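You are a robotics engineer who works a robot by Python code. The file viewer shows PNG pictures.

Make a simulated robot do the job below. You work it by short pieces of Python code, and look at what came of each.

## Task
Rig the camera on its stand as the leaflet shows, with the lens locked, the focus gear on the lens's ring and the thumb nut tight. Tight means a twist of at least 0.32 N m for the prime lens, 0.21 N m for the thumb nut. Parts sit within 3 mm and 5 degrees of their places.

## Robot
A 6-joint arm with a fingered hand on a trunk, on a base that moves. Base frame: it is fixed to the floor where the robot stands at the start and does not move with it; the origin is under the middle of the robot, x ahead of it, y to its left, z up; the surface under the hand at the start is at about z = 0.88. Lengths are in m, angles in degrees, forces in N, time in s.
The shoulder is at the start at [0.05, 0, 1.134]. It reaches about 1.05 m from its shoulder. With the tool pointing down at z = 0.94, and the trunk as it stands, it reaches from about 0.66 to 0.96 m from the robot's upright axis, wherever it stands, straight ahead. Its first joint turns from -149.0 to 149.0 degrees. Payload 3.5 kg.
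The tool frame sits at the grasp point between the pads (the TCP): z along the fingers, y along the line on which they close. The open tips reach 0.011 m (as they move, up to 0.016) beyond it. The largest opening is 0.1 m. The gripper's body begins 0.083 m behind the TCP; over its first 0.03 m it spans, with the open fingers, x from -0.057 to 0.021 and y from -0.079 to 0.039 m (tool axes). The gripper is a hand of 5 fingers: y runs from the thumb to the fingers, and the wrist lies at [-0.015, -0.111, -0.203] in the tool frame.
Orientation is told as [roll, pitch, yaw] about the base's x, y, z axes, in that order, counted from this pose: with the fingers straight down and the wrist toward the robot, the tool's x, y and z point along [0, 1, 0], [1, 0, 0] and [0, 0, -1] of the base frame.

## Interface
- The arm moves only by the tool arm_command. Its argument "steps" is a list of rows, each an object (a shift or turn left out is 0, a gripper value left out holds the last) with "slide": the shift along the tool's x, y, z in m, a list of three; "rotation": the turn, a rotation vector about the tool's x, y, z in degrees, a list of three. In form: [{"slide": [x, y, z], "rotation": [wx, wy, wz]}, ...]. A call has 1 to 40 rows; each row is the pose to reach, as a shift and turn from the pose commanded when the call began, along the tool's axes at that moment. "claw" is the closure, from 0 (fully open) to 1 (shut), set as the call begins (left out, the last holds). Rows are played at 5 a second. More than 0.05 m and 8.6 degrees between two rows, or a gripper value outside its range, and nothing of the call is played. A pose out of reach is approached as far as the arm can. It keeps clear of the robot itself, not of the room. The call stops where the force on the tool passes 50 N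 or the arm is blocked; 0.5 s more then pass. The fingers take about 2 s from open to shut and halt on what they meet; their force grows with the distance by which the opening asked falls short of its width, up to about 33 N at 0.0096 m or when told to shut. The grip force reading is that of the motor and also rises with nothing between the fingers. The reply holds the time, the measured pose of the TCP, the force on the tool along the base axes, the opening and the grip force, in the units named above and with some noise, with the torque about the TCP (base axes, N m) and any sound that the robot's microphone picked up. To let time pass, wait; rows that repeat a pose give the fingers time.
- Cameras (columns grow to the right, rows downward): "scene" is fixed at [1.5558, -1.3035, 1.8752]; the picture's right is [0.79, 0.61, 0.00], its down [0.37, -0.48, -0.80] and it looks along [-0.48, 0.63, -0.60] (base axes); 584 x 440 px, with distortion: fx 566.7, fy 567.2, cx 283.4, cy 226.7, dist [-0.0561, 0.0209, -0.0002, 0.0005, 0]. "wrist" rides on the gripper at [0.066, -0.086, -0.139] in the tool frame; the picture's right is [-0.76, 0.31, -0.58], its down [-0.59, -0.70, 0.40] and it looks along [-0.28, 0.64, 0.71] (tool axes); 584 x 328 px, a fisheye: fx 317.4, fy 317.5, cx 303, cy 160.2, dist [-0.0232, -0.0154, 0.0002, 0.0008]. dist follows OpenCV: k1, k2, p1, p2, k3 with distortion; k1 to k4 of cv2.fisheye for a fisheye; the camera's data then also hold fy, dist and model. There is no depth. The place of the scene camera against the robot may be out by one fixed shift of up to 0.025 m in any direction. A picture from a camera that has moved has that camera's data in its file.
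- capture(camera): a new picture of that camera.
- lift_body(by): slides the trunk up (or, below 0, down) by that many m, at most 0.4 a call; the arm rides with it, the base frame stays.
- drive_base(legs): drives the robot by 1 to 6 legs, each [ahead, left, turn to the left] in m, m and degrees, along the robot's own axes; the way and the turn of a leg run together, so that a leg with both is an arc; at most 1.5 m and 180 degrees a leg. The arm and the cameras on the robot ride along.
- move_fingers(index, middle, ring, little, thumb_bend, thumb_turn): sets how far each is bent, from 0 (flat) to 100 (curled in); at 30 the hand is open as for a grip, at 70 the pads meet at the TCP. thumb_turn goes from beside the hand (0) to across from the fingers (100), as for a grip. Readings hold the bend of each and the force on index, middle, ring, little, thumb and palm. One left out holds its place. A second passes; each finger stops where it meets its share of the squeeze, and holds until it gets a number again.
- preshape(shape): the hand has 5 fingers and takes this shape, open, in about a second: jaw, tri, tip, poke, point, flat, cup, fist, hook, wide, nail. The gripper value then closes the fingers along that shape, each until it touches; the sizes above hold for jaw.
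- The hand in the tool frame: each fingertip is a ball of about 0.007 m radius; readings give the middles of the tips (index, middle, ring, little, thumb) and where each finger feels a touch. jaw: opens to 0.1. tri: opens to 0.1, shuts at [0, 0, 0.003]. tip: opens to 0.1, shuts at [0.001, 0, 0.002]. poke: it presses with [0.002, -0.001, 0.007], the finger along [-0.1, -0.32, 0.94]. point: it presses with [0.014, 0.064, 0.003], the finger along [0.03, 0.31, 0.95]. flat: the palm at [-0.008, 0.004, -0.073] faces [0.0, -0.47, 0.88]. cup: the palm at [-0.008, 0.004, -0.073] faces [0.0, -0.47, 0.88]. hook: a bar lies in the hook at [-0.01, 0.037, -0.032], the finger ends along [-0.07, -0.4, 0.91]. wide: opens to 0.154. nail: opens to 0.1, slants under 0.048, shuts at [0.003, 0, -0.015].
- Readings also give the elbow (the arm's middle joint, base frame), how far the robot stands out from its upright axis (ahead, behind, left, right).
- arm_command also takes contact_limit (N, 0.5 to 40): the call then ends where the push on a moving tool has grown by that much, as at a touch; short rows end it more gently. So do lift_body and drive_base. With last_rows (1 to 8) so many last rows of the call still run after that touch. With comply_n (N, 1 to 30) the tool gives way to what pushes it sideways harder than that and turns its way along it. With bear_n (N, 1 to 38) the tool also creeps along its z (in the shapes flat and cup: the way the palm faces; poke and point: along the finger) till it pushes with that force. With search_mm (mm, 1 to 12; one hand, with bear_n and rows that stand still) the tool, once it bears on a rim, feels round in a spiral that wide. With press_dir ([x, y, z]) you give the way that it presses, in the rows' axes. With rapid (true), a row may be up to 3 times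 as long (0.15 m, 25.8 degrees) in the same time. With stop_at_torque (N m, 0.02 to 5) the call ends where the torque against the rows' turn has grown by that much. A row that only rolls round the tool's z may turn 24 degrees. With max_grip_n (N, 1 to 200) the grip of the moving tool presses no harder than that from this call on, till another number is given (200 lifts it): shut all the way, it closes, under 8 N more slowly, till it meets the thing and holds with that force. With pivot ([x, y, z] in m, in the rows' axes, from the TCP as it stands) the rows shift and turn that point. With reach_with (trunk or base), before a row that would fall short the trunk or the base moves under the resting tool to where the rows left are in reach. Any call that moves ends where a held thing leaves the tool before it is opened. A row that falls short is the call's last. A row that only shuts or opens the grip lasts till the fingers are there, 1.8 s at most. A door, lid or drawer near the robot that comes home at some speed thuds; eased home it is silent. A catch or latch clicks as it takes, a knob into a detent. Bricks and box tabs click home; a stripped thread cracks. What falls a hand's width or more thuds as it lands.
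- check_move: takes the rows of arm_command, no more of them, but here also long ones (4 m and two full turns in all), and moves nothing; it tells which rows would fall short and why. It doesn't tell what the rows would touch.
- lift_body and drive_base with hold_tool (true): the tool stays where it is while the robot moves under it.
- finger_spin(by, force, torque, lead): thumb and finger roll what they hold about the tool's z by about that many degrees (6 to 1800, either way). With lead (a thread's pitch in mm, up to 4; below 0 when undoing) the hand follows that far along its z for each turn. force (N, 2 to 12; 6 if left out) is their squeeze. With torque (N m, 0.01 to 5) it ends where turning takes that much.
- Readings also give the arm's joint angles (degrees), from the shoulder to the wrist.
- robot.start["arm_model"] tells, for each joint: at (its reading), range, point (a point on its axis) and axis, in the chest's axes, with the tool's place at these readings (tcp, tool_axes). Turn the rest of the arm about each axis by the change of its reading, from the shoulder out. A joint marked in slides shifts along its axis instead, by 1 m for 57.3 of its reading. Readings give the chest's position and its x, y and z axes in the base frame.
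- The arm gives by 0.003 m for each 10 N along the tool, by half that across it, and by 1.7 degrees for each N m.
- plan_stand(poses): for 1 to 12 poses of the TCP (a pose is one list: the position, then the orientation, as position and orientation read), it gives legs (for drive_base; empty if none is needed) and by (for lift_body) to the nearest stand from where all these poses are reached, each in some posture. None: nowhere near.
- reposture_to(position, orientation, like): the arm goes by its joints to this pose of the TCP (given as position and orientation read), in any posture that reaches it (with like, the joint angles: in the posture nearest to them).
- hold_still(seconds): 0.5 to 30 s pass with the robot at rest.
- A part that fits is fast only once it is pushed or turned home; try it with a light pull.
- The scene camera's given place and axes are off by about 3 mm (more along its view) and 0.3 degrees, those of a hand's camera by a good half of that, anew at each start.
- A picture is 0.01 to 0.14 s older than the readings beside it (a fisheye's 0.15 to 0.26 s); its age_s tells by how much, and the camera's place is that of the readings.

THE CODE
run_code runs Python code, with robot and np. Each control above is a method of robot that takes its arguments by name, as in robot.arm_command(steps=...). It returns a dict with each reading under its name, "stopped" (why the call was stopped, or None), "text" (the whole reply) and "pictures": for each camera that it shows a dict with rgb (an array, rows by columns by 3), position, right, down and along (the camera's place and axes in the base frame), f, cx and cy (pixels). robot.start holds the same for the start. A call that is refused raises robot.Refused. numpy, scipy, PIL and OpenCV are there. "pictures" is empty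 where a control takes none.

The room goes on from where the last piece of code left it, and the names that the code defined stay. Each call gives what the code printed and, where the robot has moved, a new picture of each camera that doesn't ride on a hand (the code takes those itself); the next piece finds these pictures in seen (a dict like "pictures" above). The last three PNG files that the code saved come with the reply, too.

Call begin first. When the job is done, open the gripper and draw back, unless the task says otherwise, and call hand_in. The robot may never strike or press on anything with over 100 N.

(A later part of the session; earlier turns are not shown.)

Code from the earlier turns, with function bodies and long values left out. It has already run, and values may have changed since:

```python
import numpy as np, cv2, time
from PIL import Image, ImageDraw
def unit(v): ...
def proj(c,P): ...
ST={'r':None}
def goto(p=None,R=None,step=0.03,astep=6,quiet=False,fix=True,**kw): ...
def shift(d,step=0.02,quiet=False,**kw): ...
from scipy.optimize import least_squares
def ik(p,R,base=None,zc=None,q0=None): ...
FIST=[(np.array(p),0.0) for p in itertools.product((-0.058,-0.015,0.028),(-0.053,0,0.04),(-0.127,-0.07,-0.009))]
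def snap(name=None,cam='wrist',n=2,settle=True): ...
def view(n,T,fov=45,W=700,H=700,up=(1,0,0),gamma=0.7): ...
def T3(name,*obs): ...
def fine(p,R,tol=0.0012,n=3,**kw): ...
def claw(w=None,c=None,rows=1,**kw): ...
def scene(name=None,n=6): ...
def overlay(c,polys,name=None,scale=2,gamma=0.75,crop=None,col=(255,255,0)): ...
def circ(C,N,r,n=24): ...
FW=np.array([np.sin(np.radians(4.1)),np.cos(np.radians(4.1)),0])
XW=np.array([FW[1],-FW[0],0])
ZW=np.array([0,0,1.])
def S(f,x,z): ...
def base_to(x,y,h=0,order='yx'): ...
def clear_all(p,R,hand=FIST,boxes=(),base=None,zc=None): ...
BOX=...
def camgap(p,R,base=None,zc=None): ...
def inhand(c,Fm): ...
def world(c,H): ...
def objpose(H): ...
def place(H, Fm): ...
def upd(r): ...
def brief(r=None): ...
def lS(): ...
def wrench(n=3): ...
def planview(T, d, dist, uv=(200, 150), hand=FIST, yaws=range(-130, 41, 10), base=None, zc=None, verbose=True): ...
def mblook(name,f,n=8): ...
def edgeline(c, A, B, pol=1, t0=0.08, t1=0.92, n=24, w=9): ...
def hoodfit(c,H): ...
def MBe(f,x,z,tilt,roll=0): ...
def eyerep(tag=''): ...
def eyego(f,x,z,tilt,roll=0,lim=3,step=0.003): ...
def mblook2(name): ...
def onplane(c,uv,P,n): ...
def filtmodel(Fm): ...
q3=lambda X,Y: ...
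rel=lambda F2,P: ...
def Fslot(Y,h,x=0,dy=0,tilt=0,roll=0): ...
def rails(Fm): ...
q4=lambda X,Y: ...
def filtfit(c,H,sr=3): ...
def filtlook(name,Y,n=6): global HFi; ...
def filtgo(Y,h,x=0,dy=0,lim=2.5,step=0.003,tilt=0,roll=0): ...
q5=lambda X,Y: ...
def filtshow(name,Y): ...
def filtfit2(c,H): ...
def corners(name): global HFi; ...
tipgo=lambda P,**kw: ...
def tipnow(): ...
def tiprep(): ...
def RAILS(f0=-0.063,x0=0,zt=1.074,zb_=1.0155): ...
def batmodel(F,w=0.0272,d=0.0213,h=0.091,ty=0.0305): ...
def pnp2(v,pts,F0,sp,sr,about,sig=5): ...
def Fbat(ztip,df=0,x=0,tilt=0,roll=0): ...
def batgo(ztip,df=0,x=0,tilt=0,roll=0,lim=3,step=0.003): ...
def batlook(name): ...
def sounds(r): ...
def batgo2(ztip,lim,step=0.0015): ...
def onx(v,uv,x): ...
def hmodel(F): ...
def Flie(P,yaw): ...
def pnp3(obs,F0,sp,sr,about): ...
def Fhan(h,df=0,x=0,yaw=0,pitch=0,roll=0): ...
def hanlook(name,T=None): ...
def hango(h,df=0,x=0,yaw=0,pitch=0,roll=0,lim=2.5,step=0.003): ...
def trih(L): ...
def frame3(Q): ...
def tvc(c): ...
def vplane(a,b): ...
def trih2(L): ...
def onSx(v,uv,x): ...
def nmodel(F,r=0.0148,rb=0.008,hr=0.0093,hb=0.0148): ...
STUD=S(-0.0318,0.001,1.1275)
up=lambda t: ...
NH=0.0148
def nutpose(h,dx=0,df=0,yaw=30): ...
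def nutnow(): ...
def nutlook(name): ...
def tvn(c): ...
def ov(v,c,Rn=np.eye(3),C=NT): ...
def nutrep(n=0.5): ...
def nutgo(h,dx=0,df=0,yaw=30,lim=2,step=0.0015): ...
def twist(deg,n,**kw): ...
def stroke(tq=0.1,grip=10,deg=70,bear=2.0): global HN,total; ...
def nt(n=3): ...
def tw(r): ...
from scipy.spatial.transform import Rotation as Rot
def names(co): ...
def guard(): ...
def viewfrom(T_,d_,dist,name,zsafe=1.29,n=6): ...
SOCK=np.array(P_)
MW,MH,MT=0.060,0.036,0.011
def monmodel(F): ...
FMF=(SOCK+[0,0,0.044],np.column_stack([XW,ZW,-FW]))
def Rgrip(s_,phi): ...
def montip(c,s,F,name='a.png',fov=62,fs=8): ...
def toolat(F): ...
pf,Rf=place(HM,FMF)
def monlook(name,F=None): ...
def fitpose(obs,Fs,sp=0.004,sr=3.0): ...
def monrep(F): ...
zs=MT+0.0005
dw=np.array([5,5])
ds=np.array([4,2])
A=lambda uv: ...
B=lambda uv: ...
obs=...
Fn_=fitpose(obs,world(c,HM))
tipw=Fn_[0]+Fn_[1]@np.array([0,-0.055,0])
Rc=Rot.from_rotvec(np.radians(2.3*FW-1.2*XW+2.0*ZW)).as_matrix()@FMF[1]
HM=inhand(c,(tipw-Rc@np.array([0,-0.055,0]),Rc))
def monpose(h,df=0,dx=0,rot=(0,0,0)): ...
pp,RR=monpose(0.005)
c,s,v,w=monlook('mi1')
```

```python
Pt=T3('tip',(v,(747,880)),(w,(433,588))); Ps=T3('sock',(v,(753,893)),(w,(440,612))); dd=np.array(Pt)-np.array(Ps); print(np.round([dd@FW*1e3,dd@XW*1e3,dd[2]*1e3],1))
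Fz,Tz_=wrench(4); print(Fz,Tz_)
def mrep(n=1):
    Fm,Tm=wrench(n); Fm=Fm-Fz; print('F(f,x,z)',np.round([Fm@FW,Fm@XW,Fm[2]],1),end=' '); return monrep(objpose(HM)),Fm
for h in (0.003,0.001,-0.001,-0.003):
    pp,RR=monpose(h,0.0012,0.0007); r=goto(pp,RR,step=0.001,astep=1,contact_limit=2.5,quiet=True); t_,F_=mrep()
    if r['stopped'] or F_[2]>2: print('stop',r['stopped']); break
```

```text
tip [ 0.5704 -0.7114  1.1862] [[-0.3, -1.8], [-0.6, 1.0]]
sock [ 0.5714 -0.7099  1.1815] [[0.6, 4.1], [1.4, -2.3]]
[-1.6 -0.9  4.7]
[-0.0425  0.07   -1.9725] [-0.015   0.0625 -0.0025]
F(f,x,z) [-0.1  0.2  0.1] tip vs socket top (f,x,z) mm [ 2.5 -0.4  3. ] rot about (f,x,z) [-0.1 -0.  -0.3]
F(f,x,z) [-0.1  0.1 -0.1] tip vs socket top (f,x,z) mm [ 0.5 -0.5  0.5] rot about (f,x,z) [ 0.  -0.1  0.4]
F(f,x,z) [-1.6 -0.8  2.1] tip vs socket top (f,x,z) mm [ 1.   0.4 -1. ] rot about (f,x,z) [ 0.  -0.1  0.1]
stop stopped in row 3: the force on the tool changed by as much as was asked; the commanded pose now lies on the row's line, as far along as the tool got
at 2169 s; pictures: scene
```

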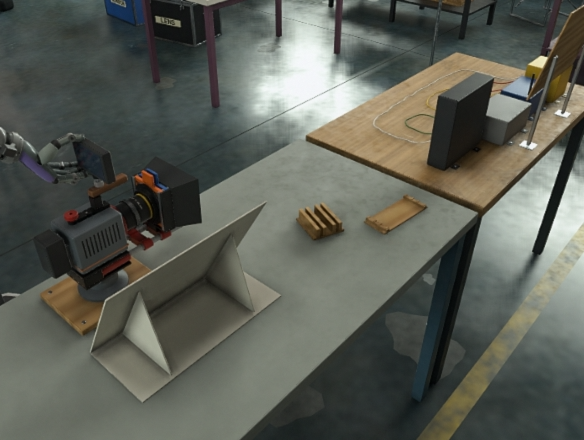

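```python
def mstep(df,dx,dz,lim=3):
    r=shift(df*FW+dx*XW+dz*ZW,step=0.001,quiet=True,contact_limit=lim)
    if r['stopped']: print('STOP',end=' ')
    return mrep()
t_,F_=mstep(-0.0008,-0.0004,-0.0003)
for i in range(6):
    lat=np.clip(np.array([F_@FW,F_@XW])*0.0004,-0.0008,0.0008)
    t_,F_=mstep(lat[0],lat[1],-0.0012 if F_[2]<2.5 else 0)
    if F_[2]>5: break
c,s,v,w=monlook('mi2')
```

```text
F(f,x,z) [-1.4 -0.7  2. ] tip vs socket top (f,x,z) mm [ 1.   0.4 -1. ] rot about (f,x,z) [ 0.  -0.1  0.2]
F(f,x,z) [-0.9  0.3 -0.2] tip vs socket top (f,x,z) mm [-0.4  0.2 -2.5] rot about (f,x,z) [ 0.  -0.1  0.3]
F(f,x,z) [-0.4 -1.1  0.4] tip vs socket top (f,x,z) mm [-0.6  0.7 -3.1] rot about (f,x,z) [-0.1  0.2 -0.1]
F(f,x,z) [-0.7 -1.1  0.6] tip vs socket top (f,x,z) mm [ 0.1  1.7 -4.5] rot about (f,x,z) [-0.2  0.2 -0.2]
F(f,x,z) [-0.7 -1.5  0.3] tip vs socket top (f,x,z) mm [-1.   1.  -5.5] rot about (f,x,z) [-0.2  0.2 -0.2]
F(f,x,z) [0.4 0.2 0.1] tip vs socket top (f,x,z) mm [-1.5  0.6 -5.9] rot about (f,x,z) [-0.2  0.2 -0.3]
   >> 2176.9 {'heard': 'snap'}
F(f,x,z) [ 1.5  0.4 -1.3] tip vs socket top (f,x,z) mm [-1.4  0.9 -9.5] rot about (f,x,z) [-0.2 -0.1 -0.2]
at 2178 s; pictures: scene, a.png, b.png, c.png
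```

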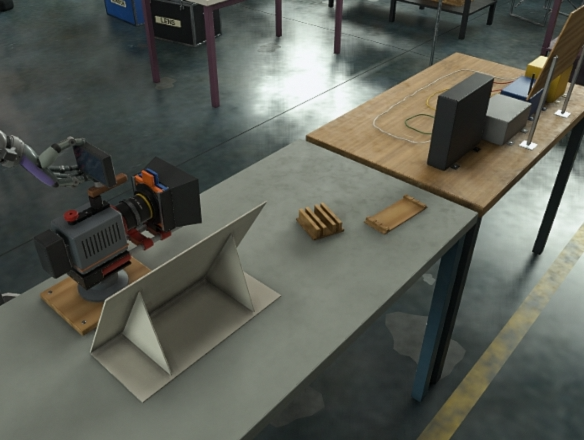

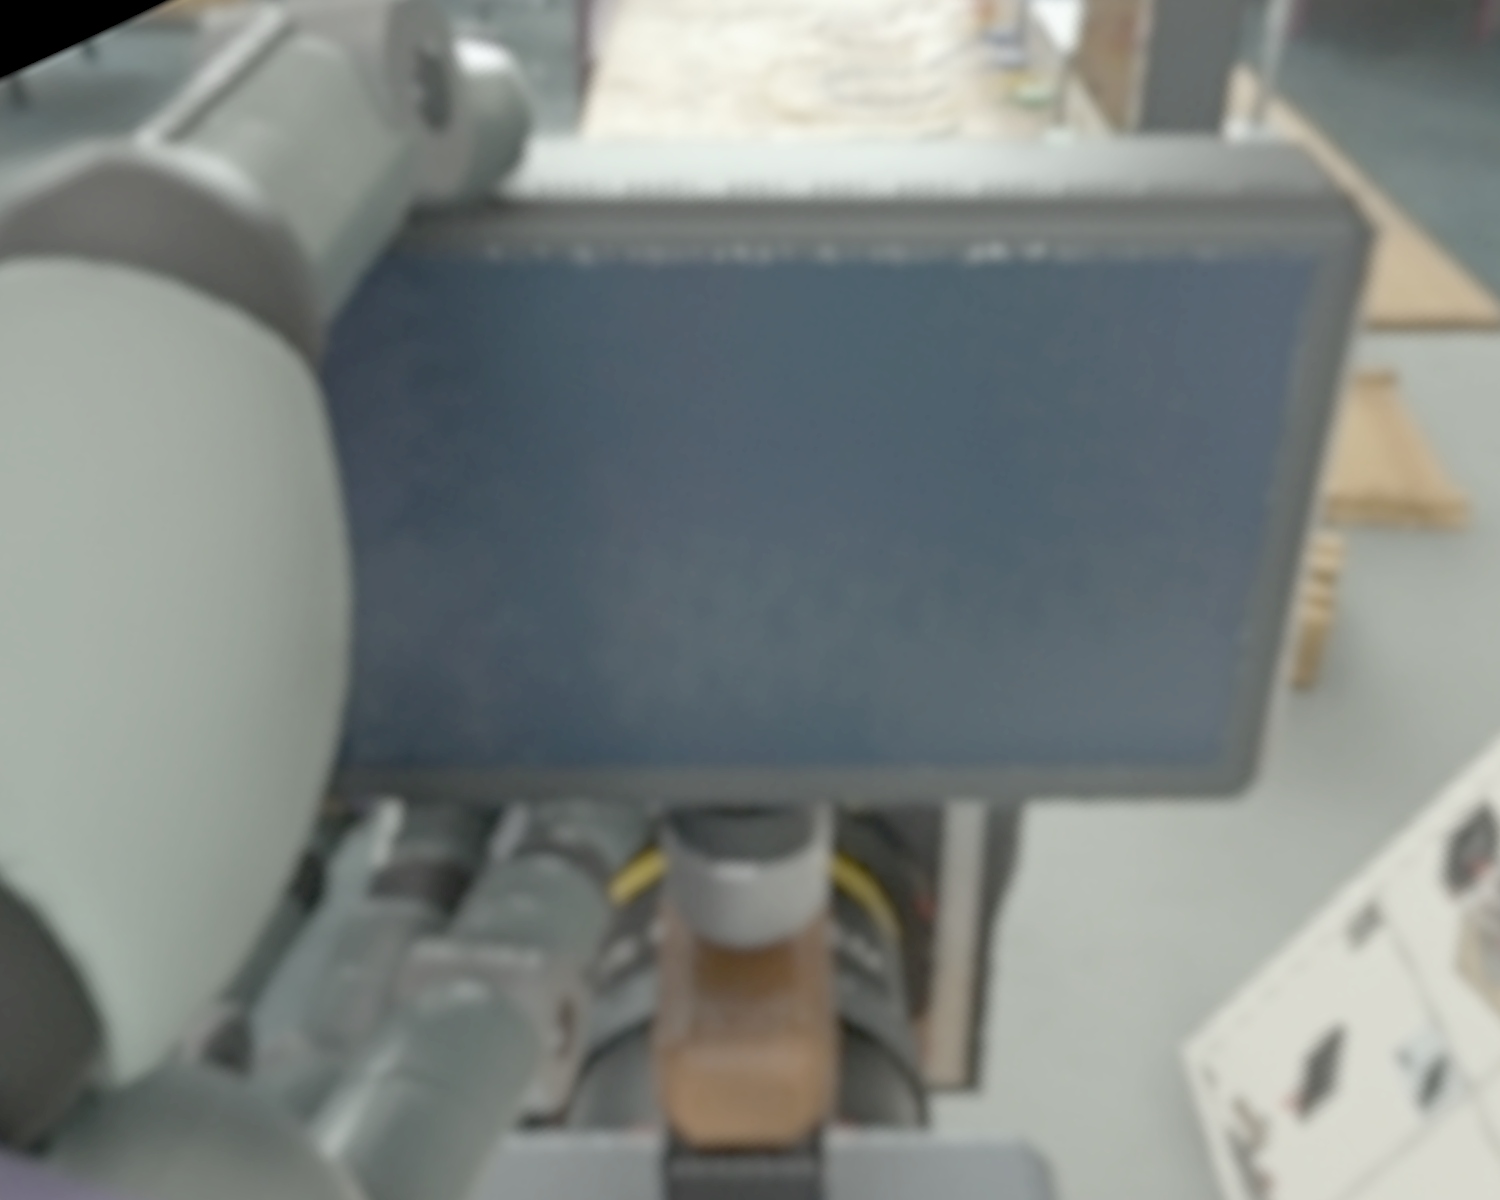

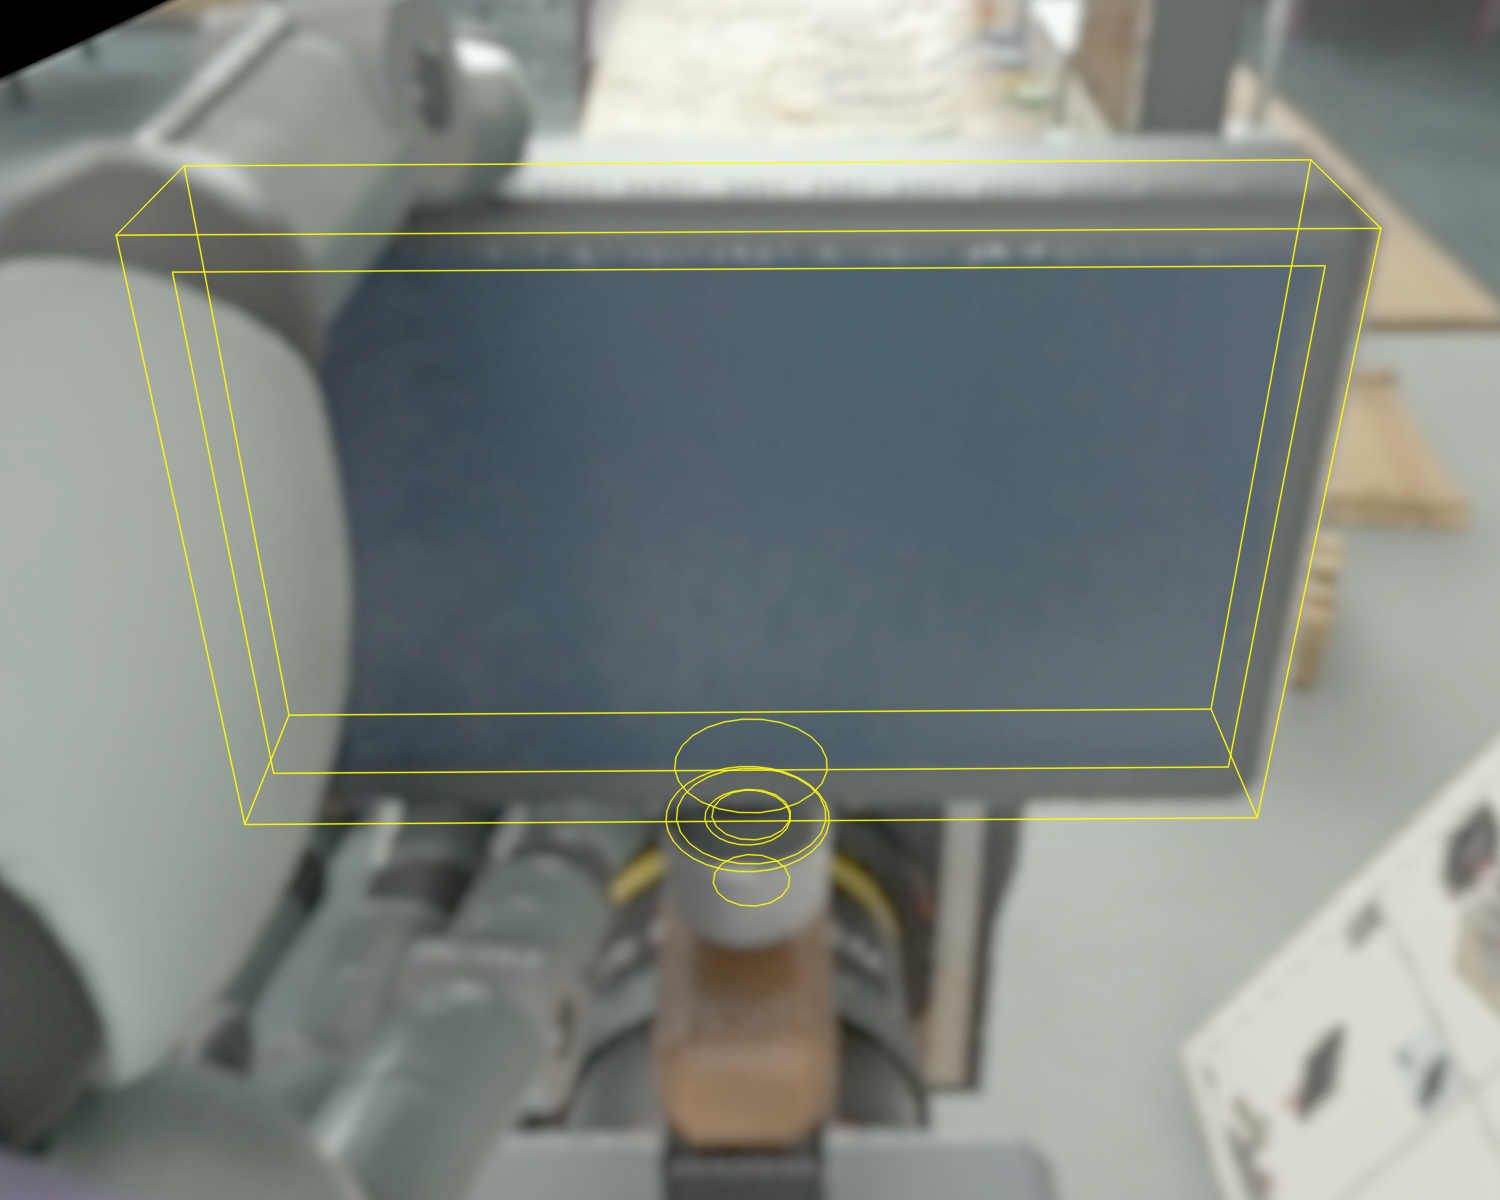

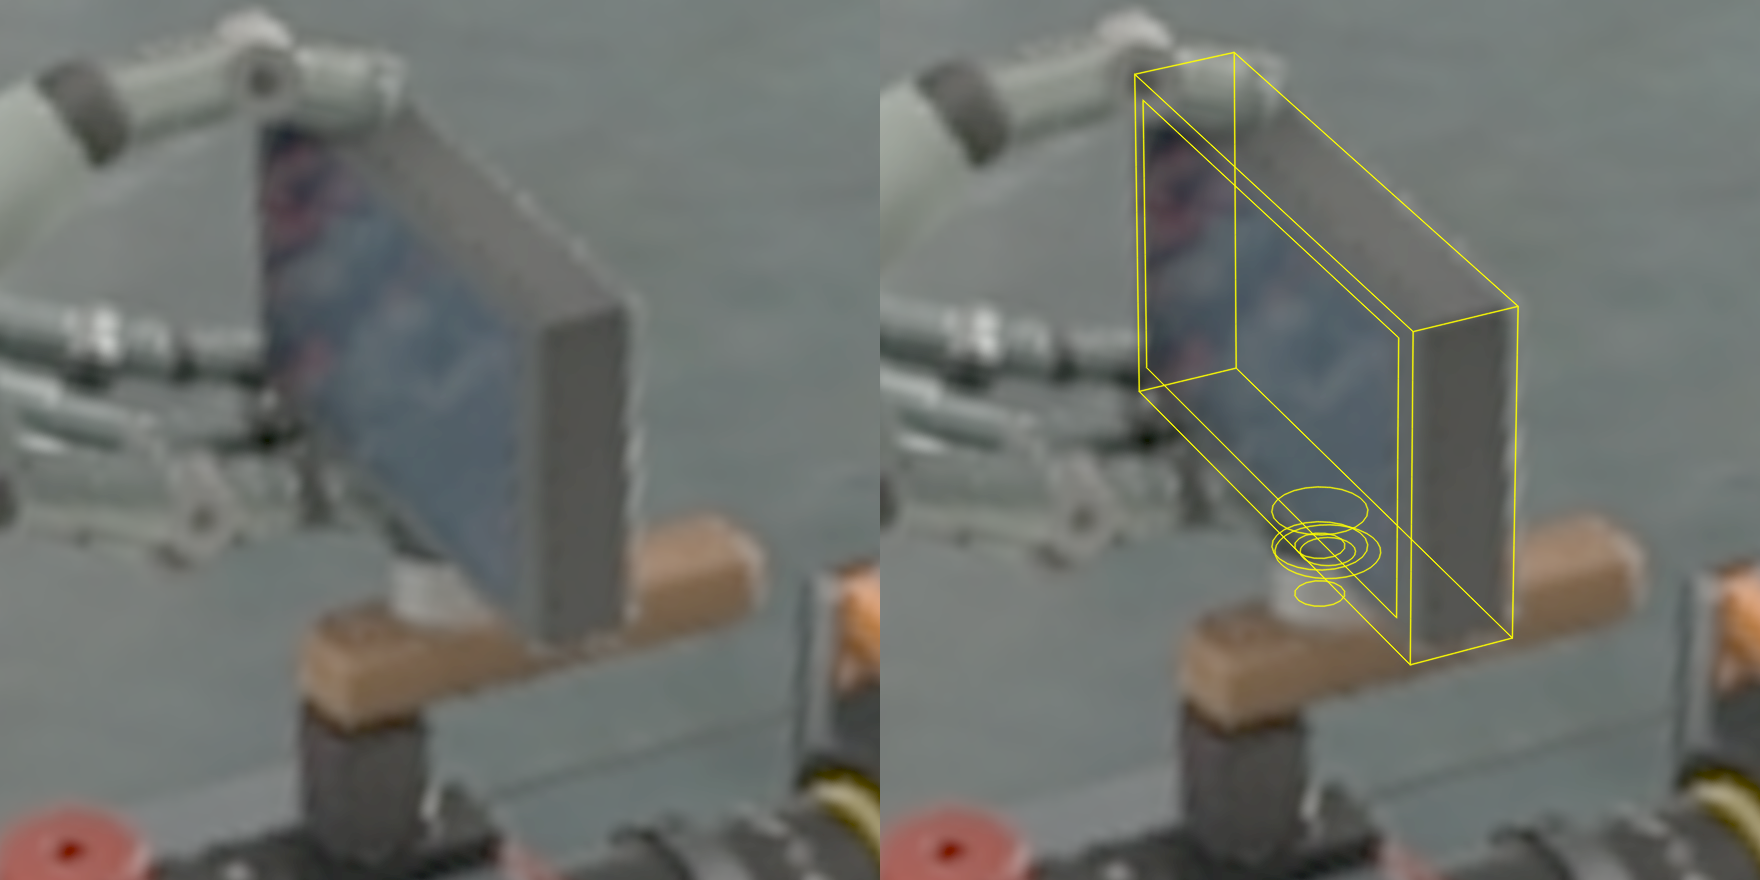

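```python
for i in range(4):
    t_,F_=mstep(0.0002,0,-0.001,lim=4)
    if F_[2]>4: break
print('pull')
for i in range(6):
    t_,F_=mstep(0,0,0.0008,lim=4)
    if F_[2]<-2.5: break
print('relax')
for i in range(4):
    lat=np.clip(np.array([F_@FW,F_@XW])*0.0003,-0.0006,0.0006)
    t_,F_=mstep(lat[0],lat[1],float(np.clip((F_[2]-2)*0.0003,-0.001,0.001)),lim=4)
    if abs(F_[2]-2)<1: break
```

```text
F(f,x,z) [1.  0.8 1.2] tip vs socket top (f,x,z) mm [-1.3  0.7 -9.7] rot about (f,x,z) [-0.2 -0.1 -0.1]
F(f,x,z) [1.  1.2 5. ] tip vs socket top (f,x,z) mm [-1.4  0.7 -9.9] rot about (f,x,z) [-0.4  0.  -0.3]
pull
F(f,x,z) [0.5 1.5 3.1] tip vs socket top (f,x,z) mm [-1.5  0.6 -9.9] rot about (f,x,z) [-0.3 -0.1 -0.4]
F(f,x,z) [ 0.8  1.6 -0.2] tip vs socket top (f,x,z) mm [-1.5  0.6 -9.8] rot about (f,x,z) [-0.2 -0.1 -0.3]
F(f,x,z) [ 0.5  1.1 -4.3] tip vs socket top (f,x,z) mm [-1.5  0.8 -9. ] rot about (f,x,z) [-0.4 -0.  -0.5]
relax
F(f,x,z) [-0.6 -1.3 -0.3] tip vs socket top (f,x,z) mm [-1.4  0.8 -9.4] rot about (f,x,z) [-0.2 -0.1 -0.1]
F(f,x,z) [-0.8  1.7  2.4] tip vs socket top (f,x,z) mm [-1.3  0.6 -9.4] rot about (f,x,z) [-0.4 -0.  -0.3]
at 2185 s; pictures: scene
```

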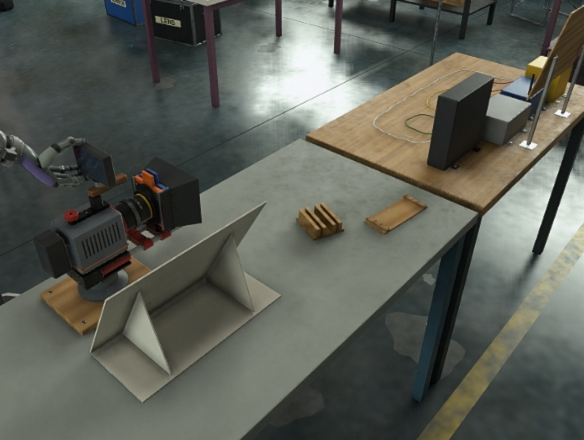

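```python
guard()
claw(w=0.083,rows=4); print(ST['r']['finger forces'])
r=shift(-0.006*XW-0.004*FW,step=0.002,contact_limit=2.5)
r=shift(-0.02*XW-0.04*FW,step=0.004,contact_limit=2.5)
if not r['stopped']:
    r=shift(-0.02*XW-0.03*FW+0.02*ZW,step=0.01,contact_limit=3)
upd(robot.arm_command(steps=[{}],max_grip_n=200))
c,s,v,w=monlook('mi3',FMF)
```

```text
t 2187.0 p [0.5424, -0.7127, 1.2258] o [138.3, 87.6, 30.1] F [0.4, -0.3, 0.0] T [0.0, 0.03, 0.01] w 0.0808 ff 0.1 
[0.1, 0.0, 0.0, 0.0, 0.0, 0.0]
t 2188.3 p [0.5369, -0.7162, 1.226] o [138.2, 87.4, 30.0] F [0.7, 0.2, -0.5] T [-0.03, 0.0, -0.04] w 0.0808 ff 0.2 
t 2191.2 p [0.5133, -0.7563, 1.2271] o [138.3, 87.5, 30.1] F [0.1, 0.0, -0.6] T [0.01, -0.03, -0.02] w 0.0808 ff 0.0 
t 2193.3 p [0.4923, -0.7853, 1.247] o [138.4, 87.5, 30.1] F [0.3, 0.2, -0.6] T [0.02, 0.01, 0.03] w 0.0808 ff 0.0
at 2194 s; pictures: scene, a.png, b.png, c.png
```

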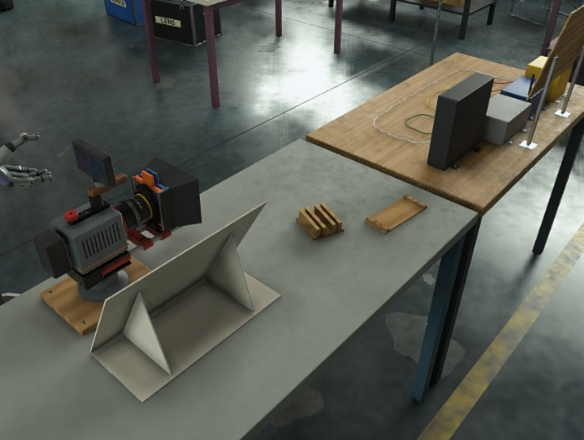

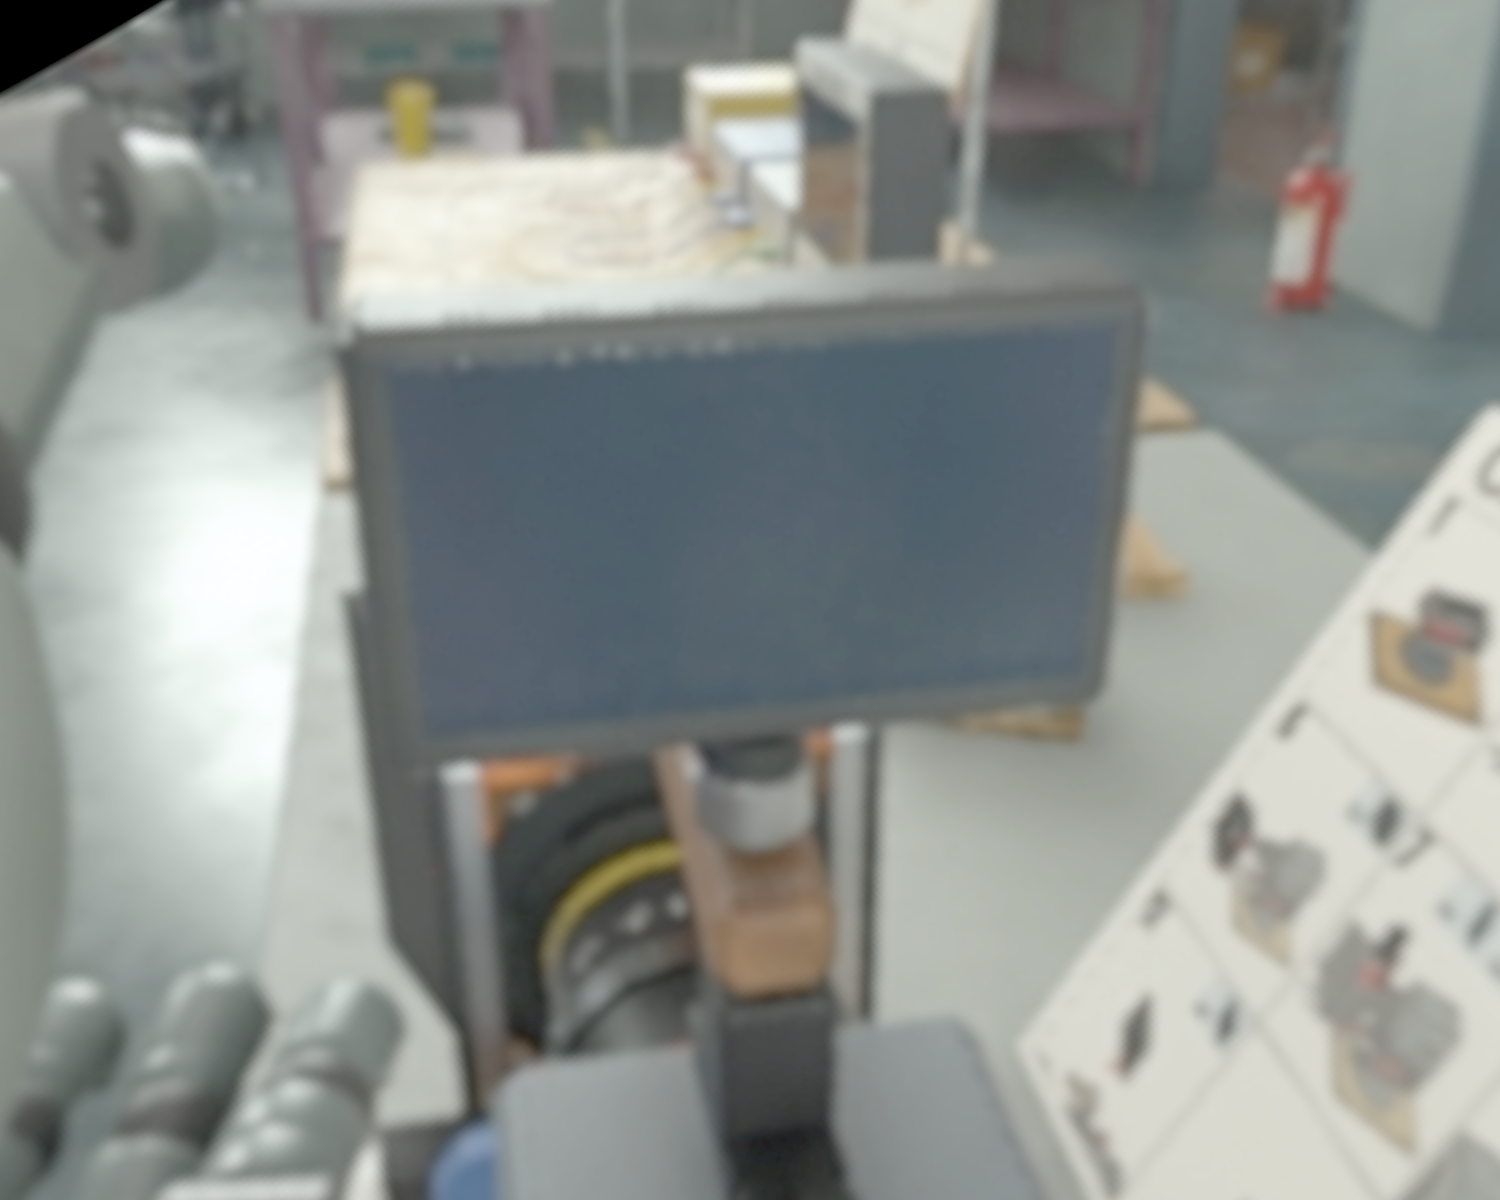

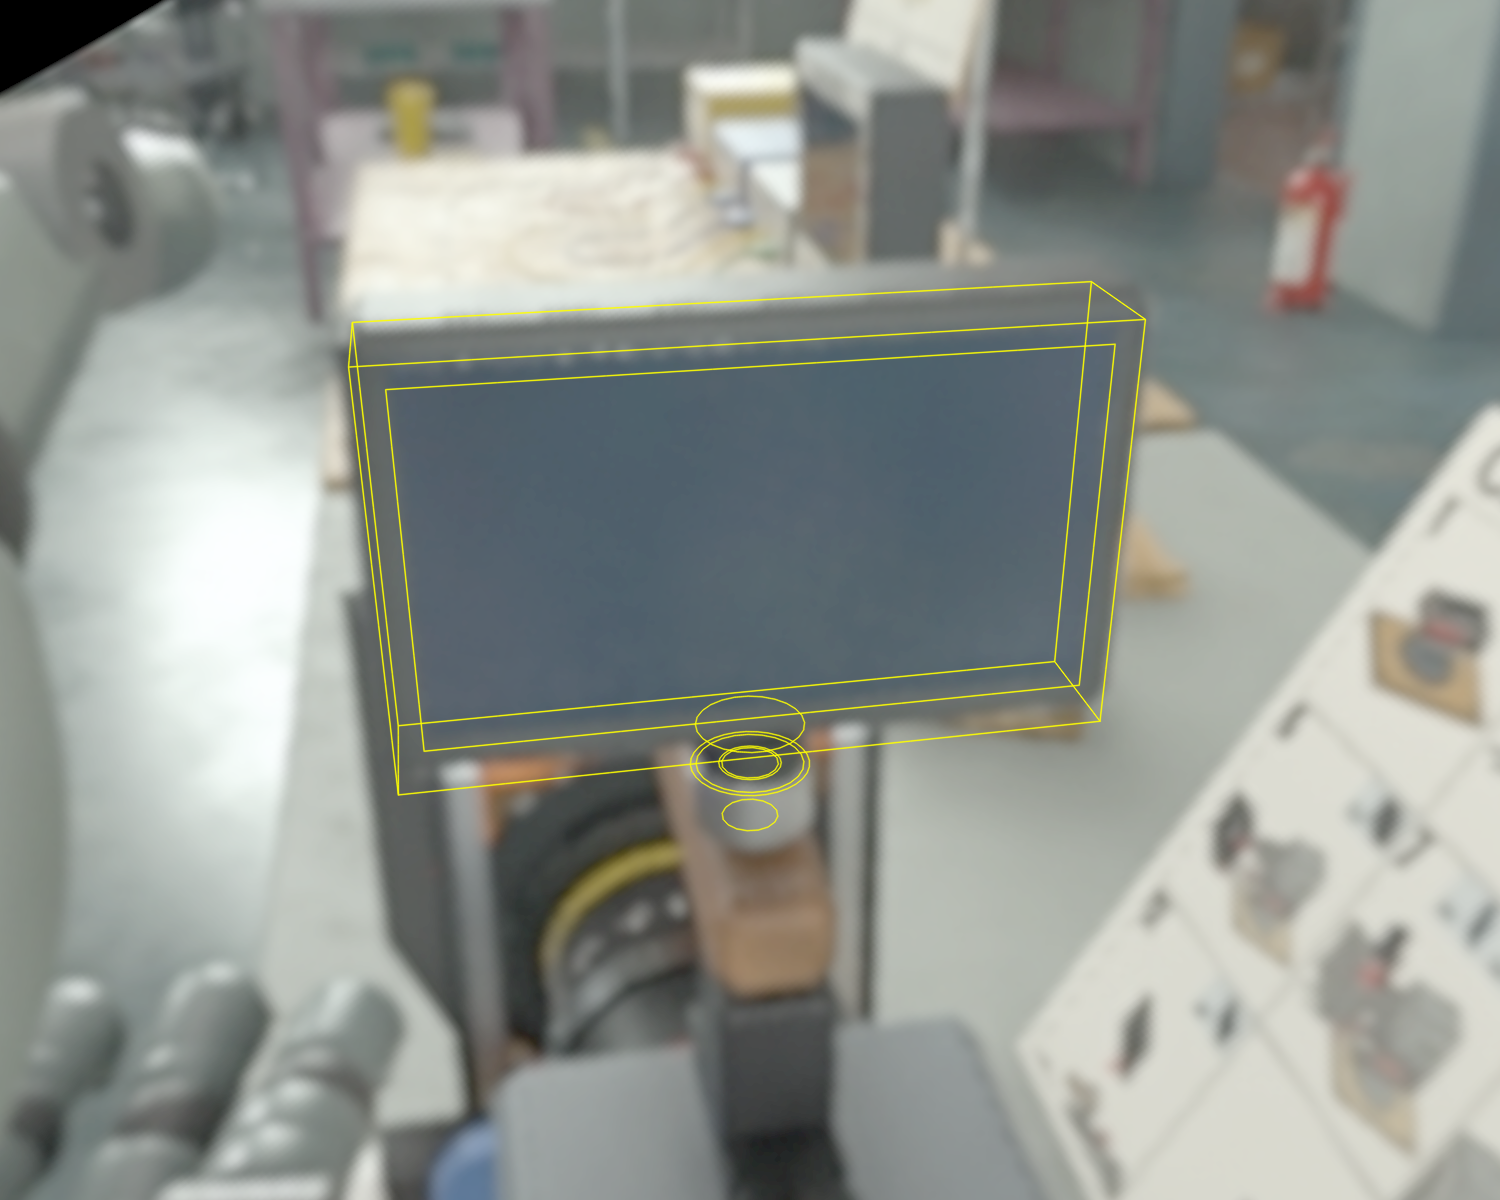

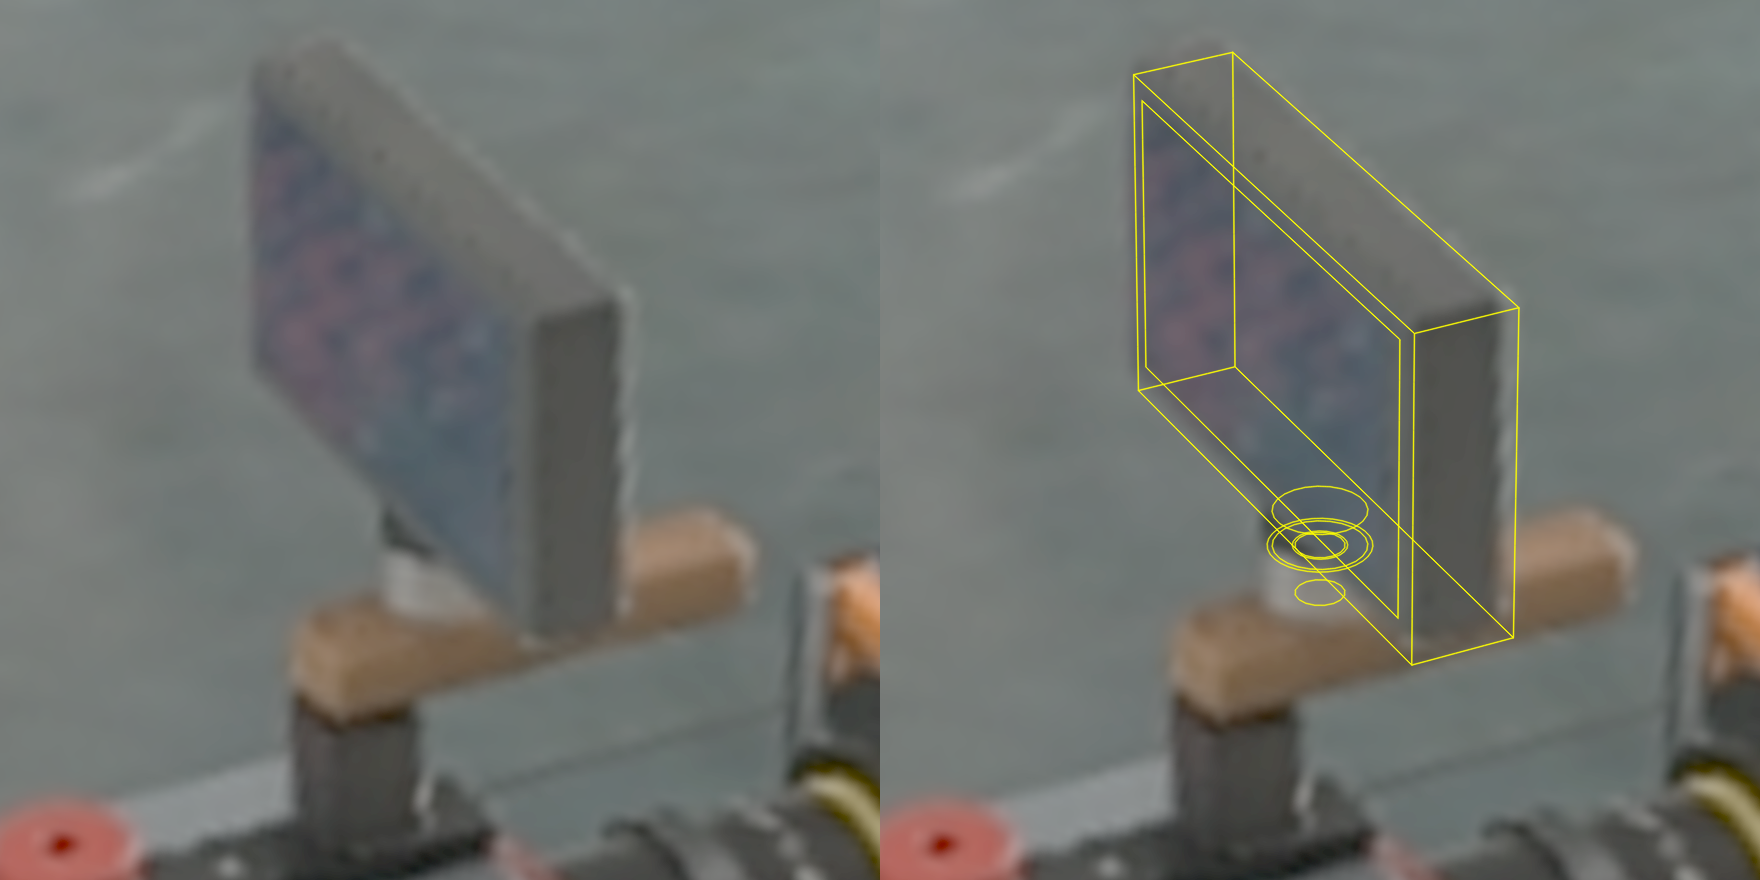

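```python
guard()
BOX['monitor']=([0.505,-0.728,1.18],[0.637,-0.69,1.265])
r=shift(-0.03*XW-0.03*FW+0.05*ZW,step=0.02); upd(robot.preshape(shape='fist'))
import time
targets={'collar':(SOCK+[0,0,0.0],(1,0,-0.05)),'nut':(STUD+[0,0,-0.008],(1,0,-0.08)),'gear':(S(0.11,-0.04,1.04),(1,0,-0.3)),'matte':(S(0.17,-0.05,1.04),(1,0,-0.15)),'bat':(S(-0.07,-0.03,1.05),(1,0,-0.1))}
for k_,(T_,d_) in targets.items():
    for b in ((-0.2,-0.86,0),(-0.2,-1.05,0),(-0.22,-0.4,0)):
        dd=unit(d_[0]*XW+d_[1]*FW+d_[2]*ZW); print(k_,b,end=' '); planview(T_,dd,0.26,base=b,zc=1.2,yaws=range(-180,181,15))
```

```text
t 2195.8 p [0.4594, -0.8111, 1.2952] o [138.5, 87.5, 30.3] F [-0.1, -0.8, 0.4] T [0.02, -0.02, -0.01] w 0.0808 ff 0.0 
collar (-0.2, -0.86, 0) none
collar (-0.2, -1.05, 0) [ 0.482 -0.642  1.206] [-144.   55.   25.] mincl ('matte', 0.033) [-47.9  90.9   0.    7.  100.4  51.5 102.5] 76.7
collar (-0.22, -0.4, 0) [ 0.482 -0.661  1.233] [-111.   35.   48.] mincl ('monitor', 0.037) [ 27.5  95.8   0.    0.1  65.7 -29.2 164. ] 137.0
nut (-0.2, -0.86, 0) none
nut (-0.2, -1.05, 0) [ 0.468 -0.754  1.071] [103.  26. -60.] mincl ('rig', 0.032) [-38.6  74.9   0.    1.9  84.6  47.1  42.8] 98.2
nut (-0.22, -0.4, 0) [ 0.468 -0.754  1.071] [103.  26. -60.] mincl ('rig', 0.032) [ 39.9  76.    0.    3.8 100.8 -31.8  11.7] 120.7
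gear (-0.2, -0.86, 0) none
gear (-0.2, -1.05, 0) [ 0.438 -0.705  1.067] [  1. -41.  -4.] mincl ('ffr', 0.03) [-42.9  83.9   0.    1.7 -79.2 -46.1  87.6] 166.5
gear (-0.22, -0.4, 0) [ 0.438 -0.705  1.067] [  1. -41.  -4.] mincl ('ffr', 0.03) [ 37.9  83.8   0.    1.1  77.7 -34.4 -82.7] 93.7
matte (-0.2, -0.86, 0) [ 0.437 -0.518  1.039] [149.  63. -31.] mincl ('matte', 0.045) [-46.2  74.3   0.    3.3  94.1  50.3  85.5] 79.7
matte (-0.2, -1.05, 0) [ 0.437 -0.518  1.039] [149.  63. -31.] mincl ('matte', 0.045) [-57.5  77.7   0.   11.6  98.3  61.7  82.9] 69.3
matte (-0.22, -0.4, 0) none
bat (-0.2, -0.86, 0) none
bat (-0.2, -1.05, 0) [ 0.439 -0.762  1.036] [138.  56. -40.] mincl ('ffr', 0.045) [-41.4  71.3   0.    1.5  86.2  47.1  83.9] 83.1
bat (-0.22, -0.4, 0) [ 0.439 -0.762  1.036] [138.  56. -40.] mincl ('ffr', 0.045) [ 41.3  72.3   0.    2.9  98.3 -34.7  50.7] 141.0
at 2197 s; pictures: scene
```

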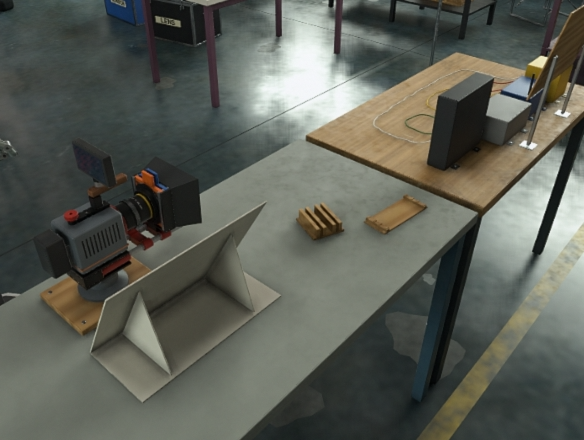

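```python
def Rside(az,pitch=0):
    a=np.radians(az); z=np.array([np.cos(a),np.sin(a),0]); y=np.array([0,0,-1.]); R_=np.column_stack([np.cross(y,z),y,z])
    return Rot.from_rotvec(R_[:,0]*np.radians(pitch)).as_matrix()@R_
base_to(-0.22,-0.72,order='yx') if False else None
for az,pit,pp in ((65,10,(0.45,-0.81,1.125)),(65,10,(0.45,-0.85,1.06))):
    RR=Rside(az,pit); pp=np.array(pp); print(pp+RR@np.array([0.066,-0.086,-0.139]),RR@np.array([-0.28,0.64,0.71]),ik(pp,RR),camgap(pp,RR),clear_all(pp,RR,FIST,BOX))
brief(); print(ST['r']['joint angles'])
```

```text
[ 0.4457 -0.9755  1.1856] [ 0.0887  0.8528 -0.507 ] (array([ 16.2,  90.2,   0. ,   2. ,  62.6, -82.6,  94.1]), True) 147.8 {'leaf': 0.306, 'table': 0.184, 'filt': 0.641, 'matte': 0.209, 'mon': 1.126, 'rig': 0.035, 'rods': 0.168, 'monitor': 0.116, 'ffr': 0.143, 'handle': 0.078, 'cradle': 0.841}
[ 0.4457 -1.0155  1.1206] [ 0.0887  0.8528 -0.507 ] (array([ 20.3,  83.2,   0. ,   2.9,  63.4, -83.1,  85.9]), True) 144.5 {'leaf': 0.272, 'table': 0.119, 'filt': 0.663, 'matte': 0.246, 'mon': 1.162, 'rig': 0.035, 'rods': 0.173, 'monitor': 0.167, 'ffr': 0.18, 'handle': 0.107, 'cradle': 0.863}
t 2197.4 p [0.4593, -0.8112, 1.2952] o [138.6, 87.5, 30.3] F [0.3, 0.4, -0.4] T [-0.01, 0.0, 0.0] w 0.0 ff 0.1 
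[15.0, 110.3, 0.0, 5.8, 55.6, -98.4, 106.9]
at 2197 s; pictures: none, as the robot has not moved
```

```python
guard()
RR=Rside(65,10); goto(np.array([0.44,-0.82,1.29]),RR,quiet=True)
r=goto(np.array([0.445,-0.81,1.123]),RR,step=0.02,contact_limit=4); c1=snap('fin_collar',n=10)
r=goto(np.array([0.445,-0.81,1.062]),RR,step=0.02,contact_limit=4); c2=snap('fin_nut',n=10)
v1=view(c1,SOCK,fov=14,W=880,H=700,up=(0,0,1),gamma=0.5); v2=view(c2,STUD+[0,0,-0.006],fov=16,W=880,H=700,up=(0,0,1),gamma=0.5)
Image.fromarray(np.vstack([np.hstack([v1['rgb'],v2['rgb']]),np.hstack([overlay(v1,monmodel(FMF),scale=1,gamma=1),overlay(v2,nmodel((STUD+[0,0,-0.0097+NH],np.eye(3)))+hmodel(Fhan(0.002,0,0.0005)),scale=1,gamma=1)])])).save('a.png')
Image.fromarray(view(c2,S(0.0,0,1.09),fov=70,W=1400,H=1200,up=(0,0,1),gamma=0.5)['rgb']).save('b.png')
```

```text
t 2205.5 p [0.4467, -0.8122, 1.1239] o [-179.2, 80.2, 65.4] F [0.0, 0.1, -1.1] T [-0.01, 0.01, -0.01] w 0.0 ff 0.0 
t 2208.8 p [0.4441, -0.811, 1.0628] o [-180.0, 79.9, 65.2] F [-0.1, 0.0, 0.5] T [0.02, 0.01, 0.03] w 0.0 ff 0.0
at 2209 s; pictures: scene, a.png, b.png
```

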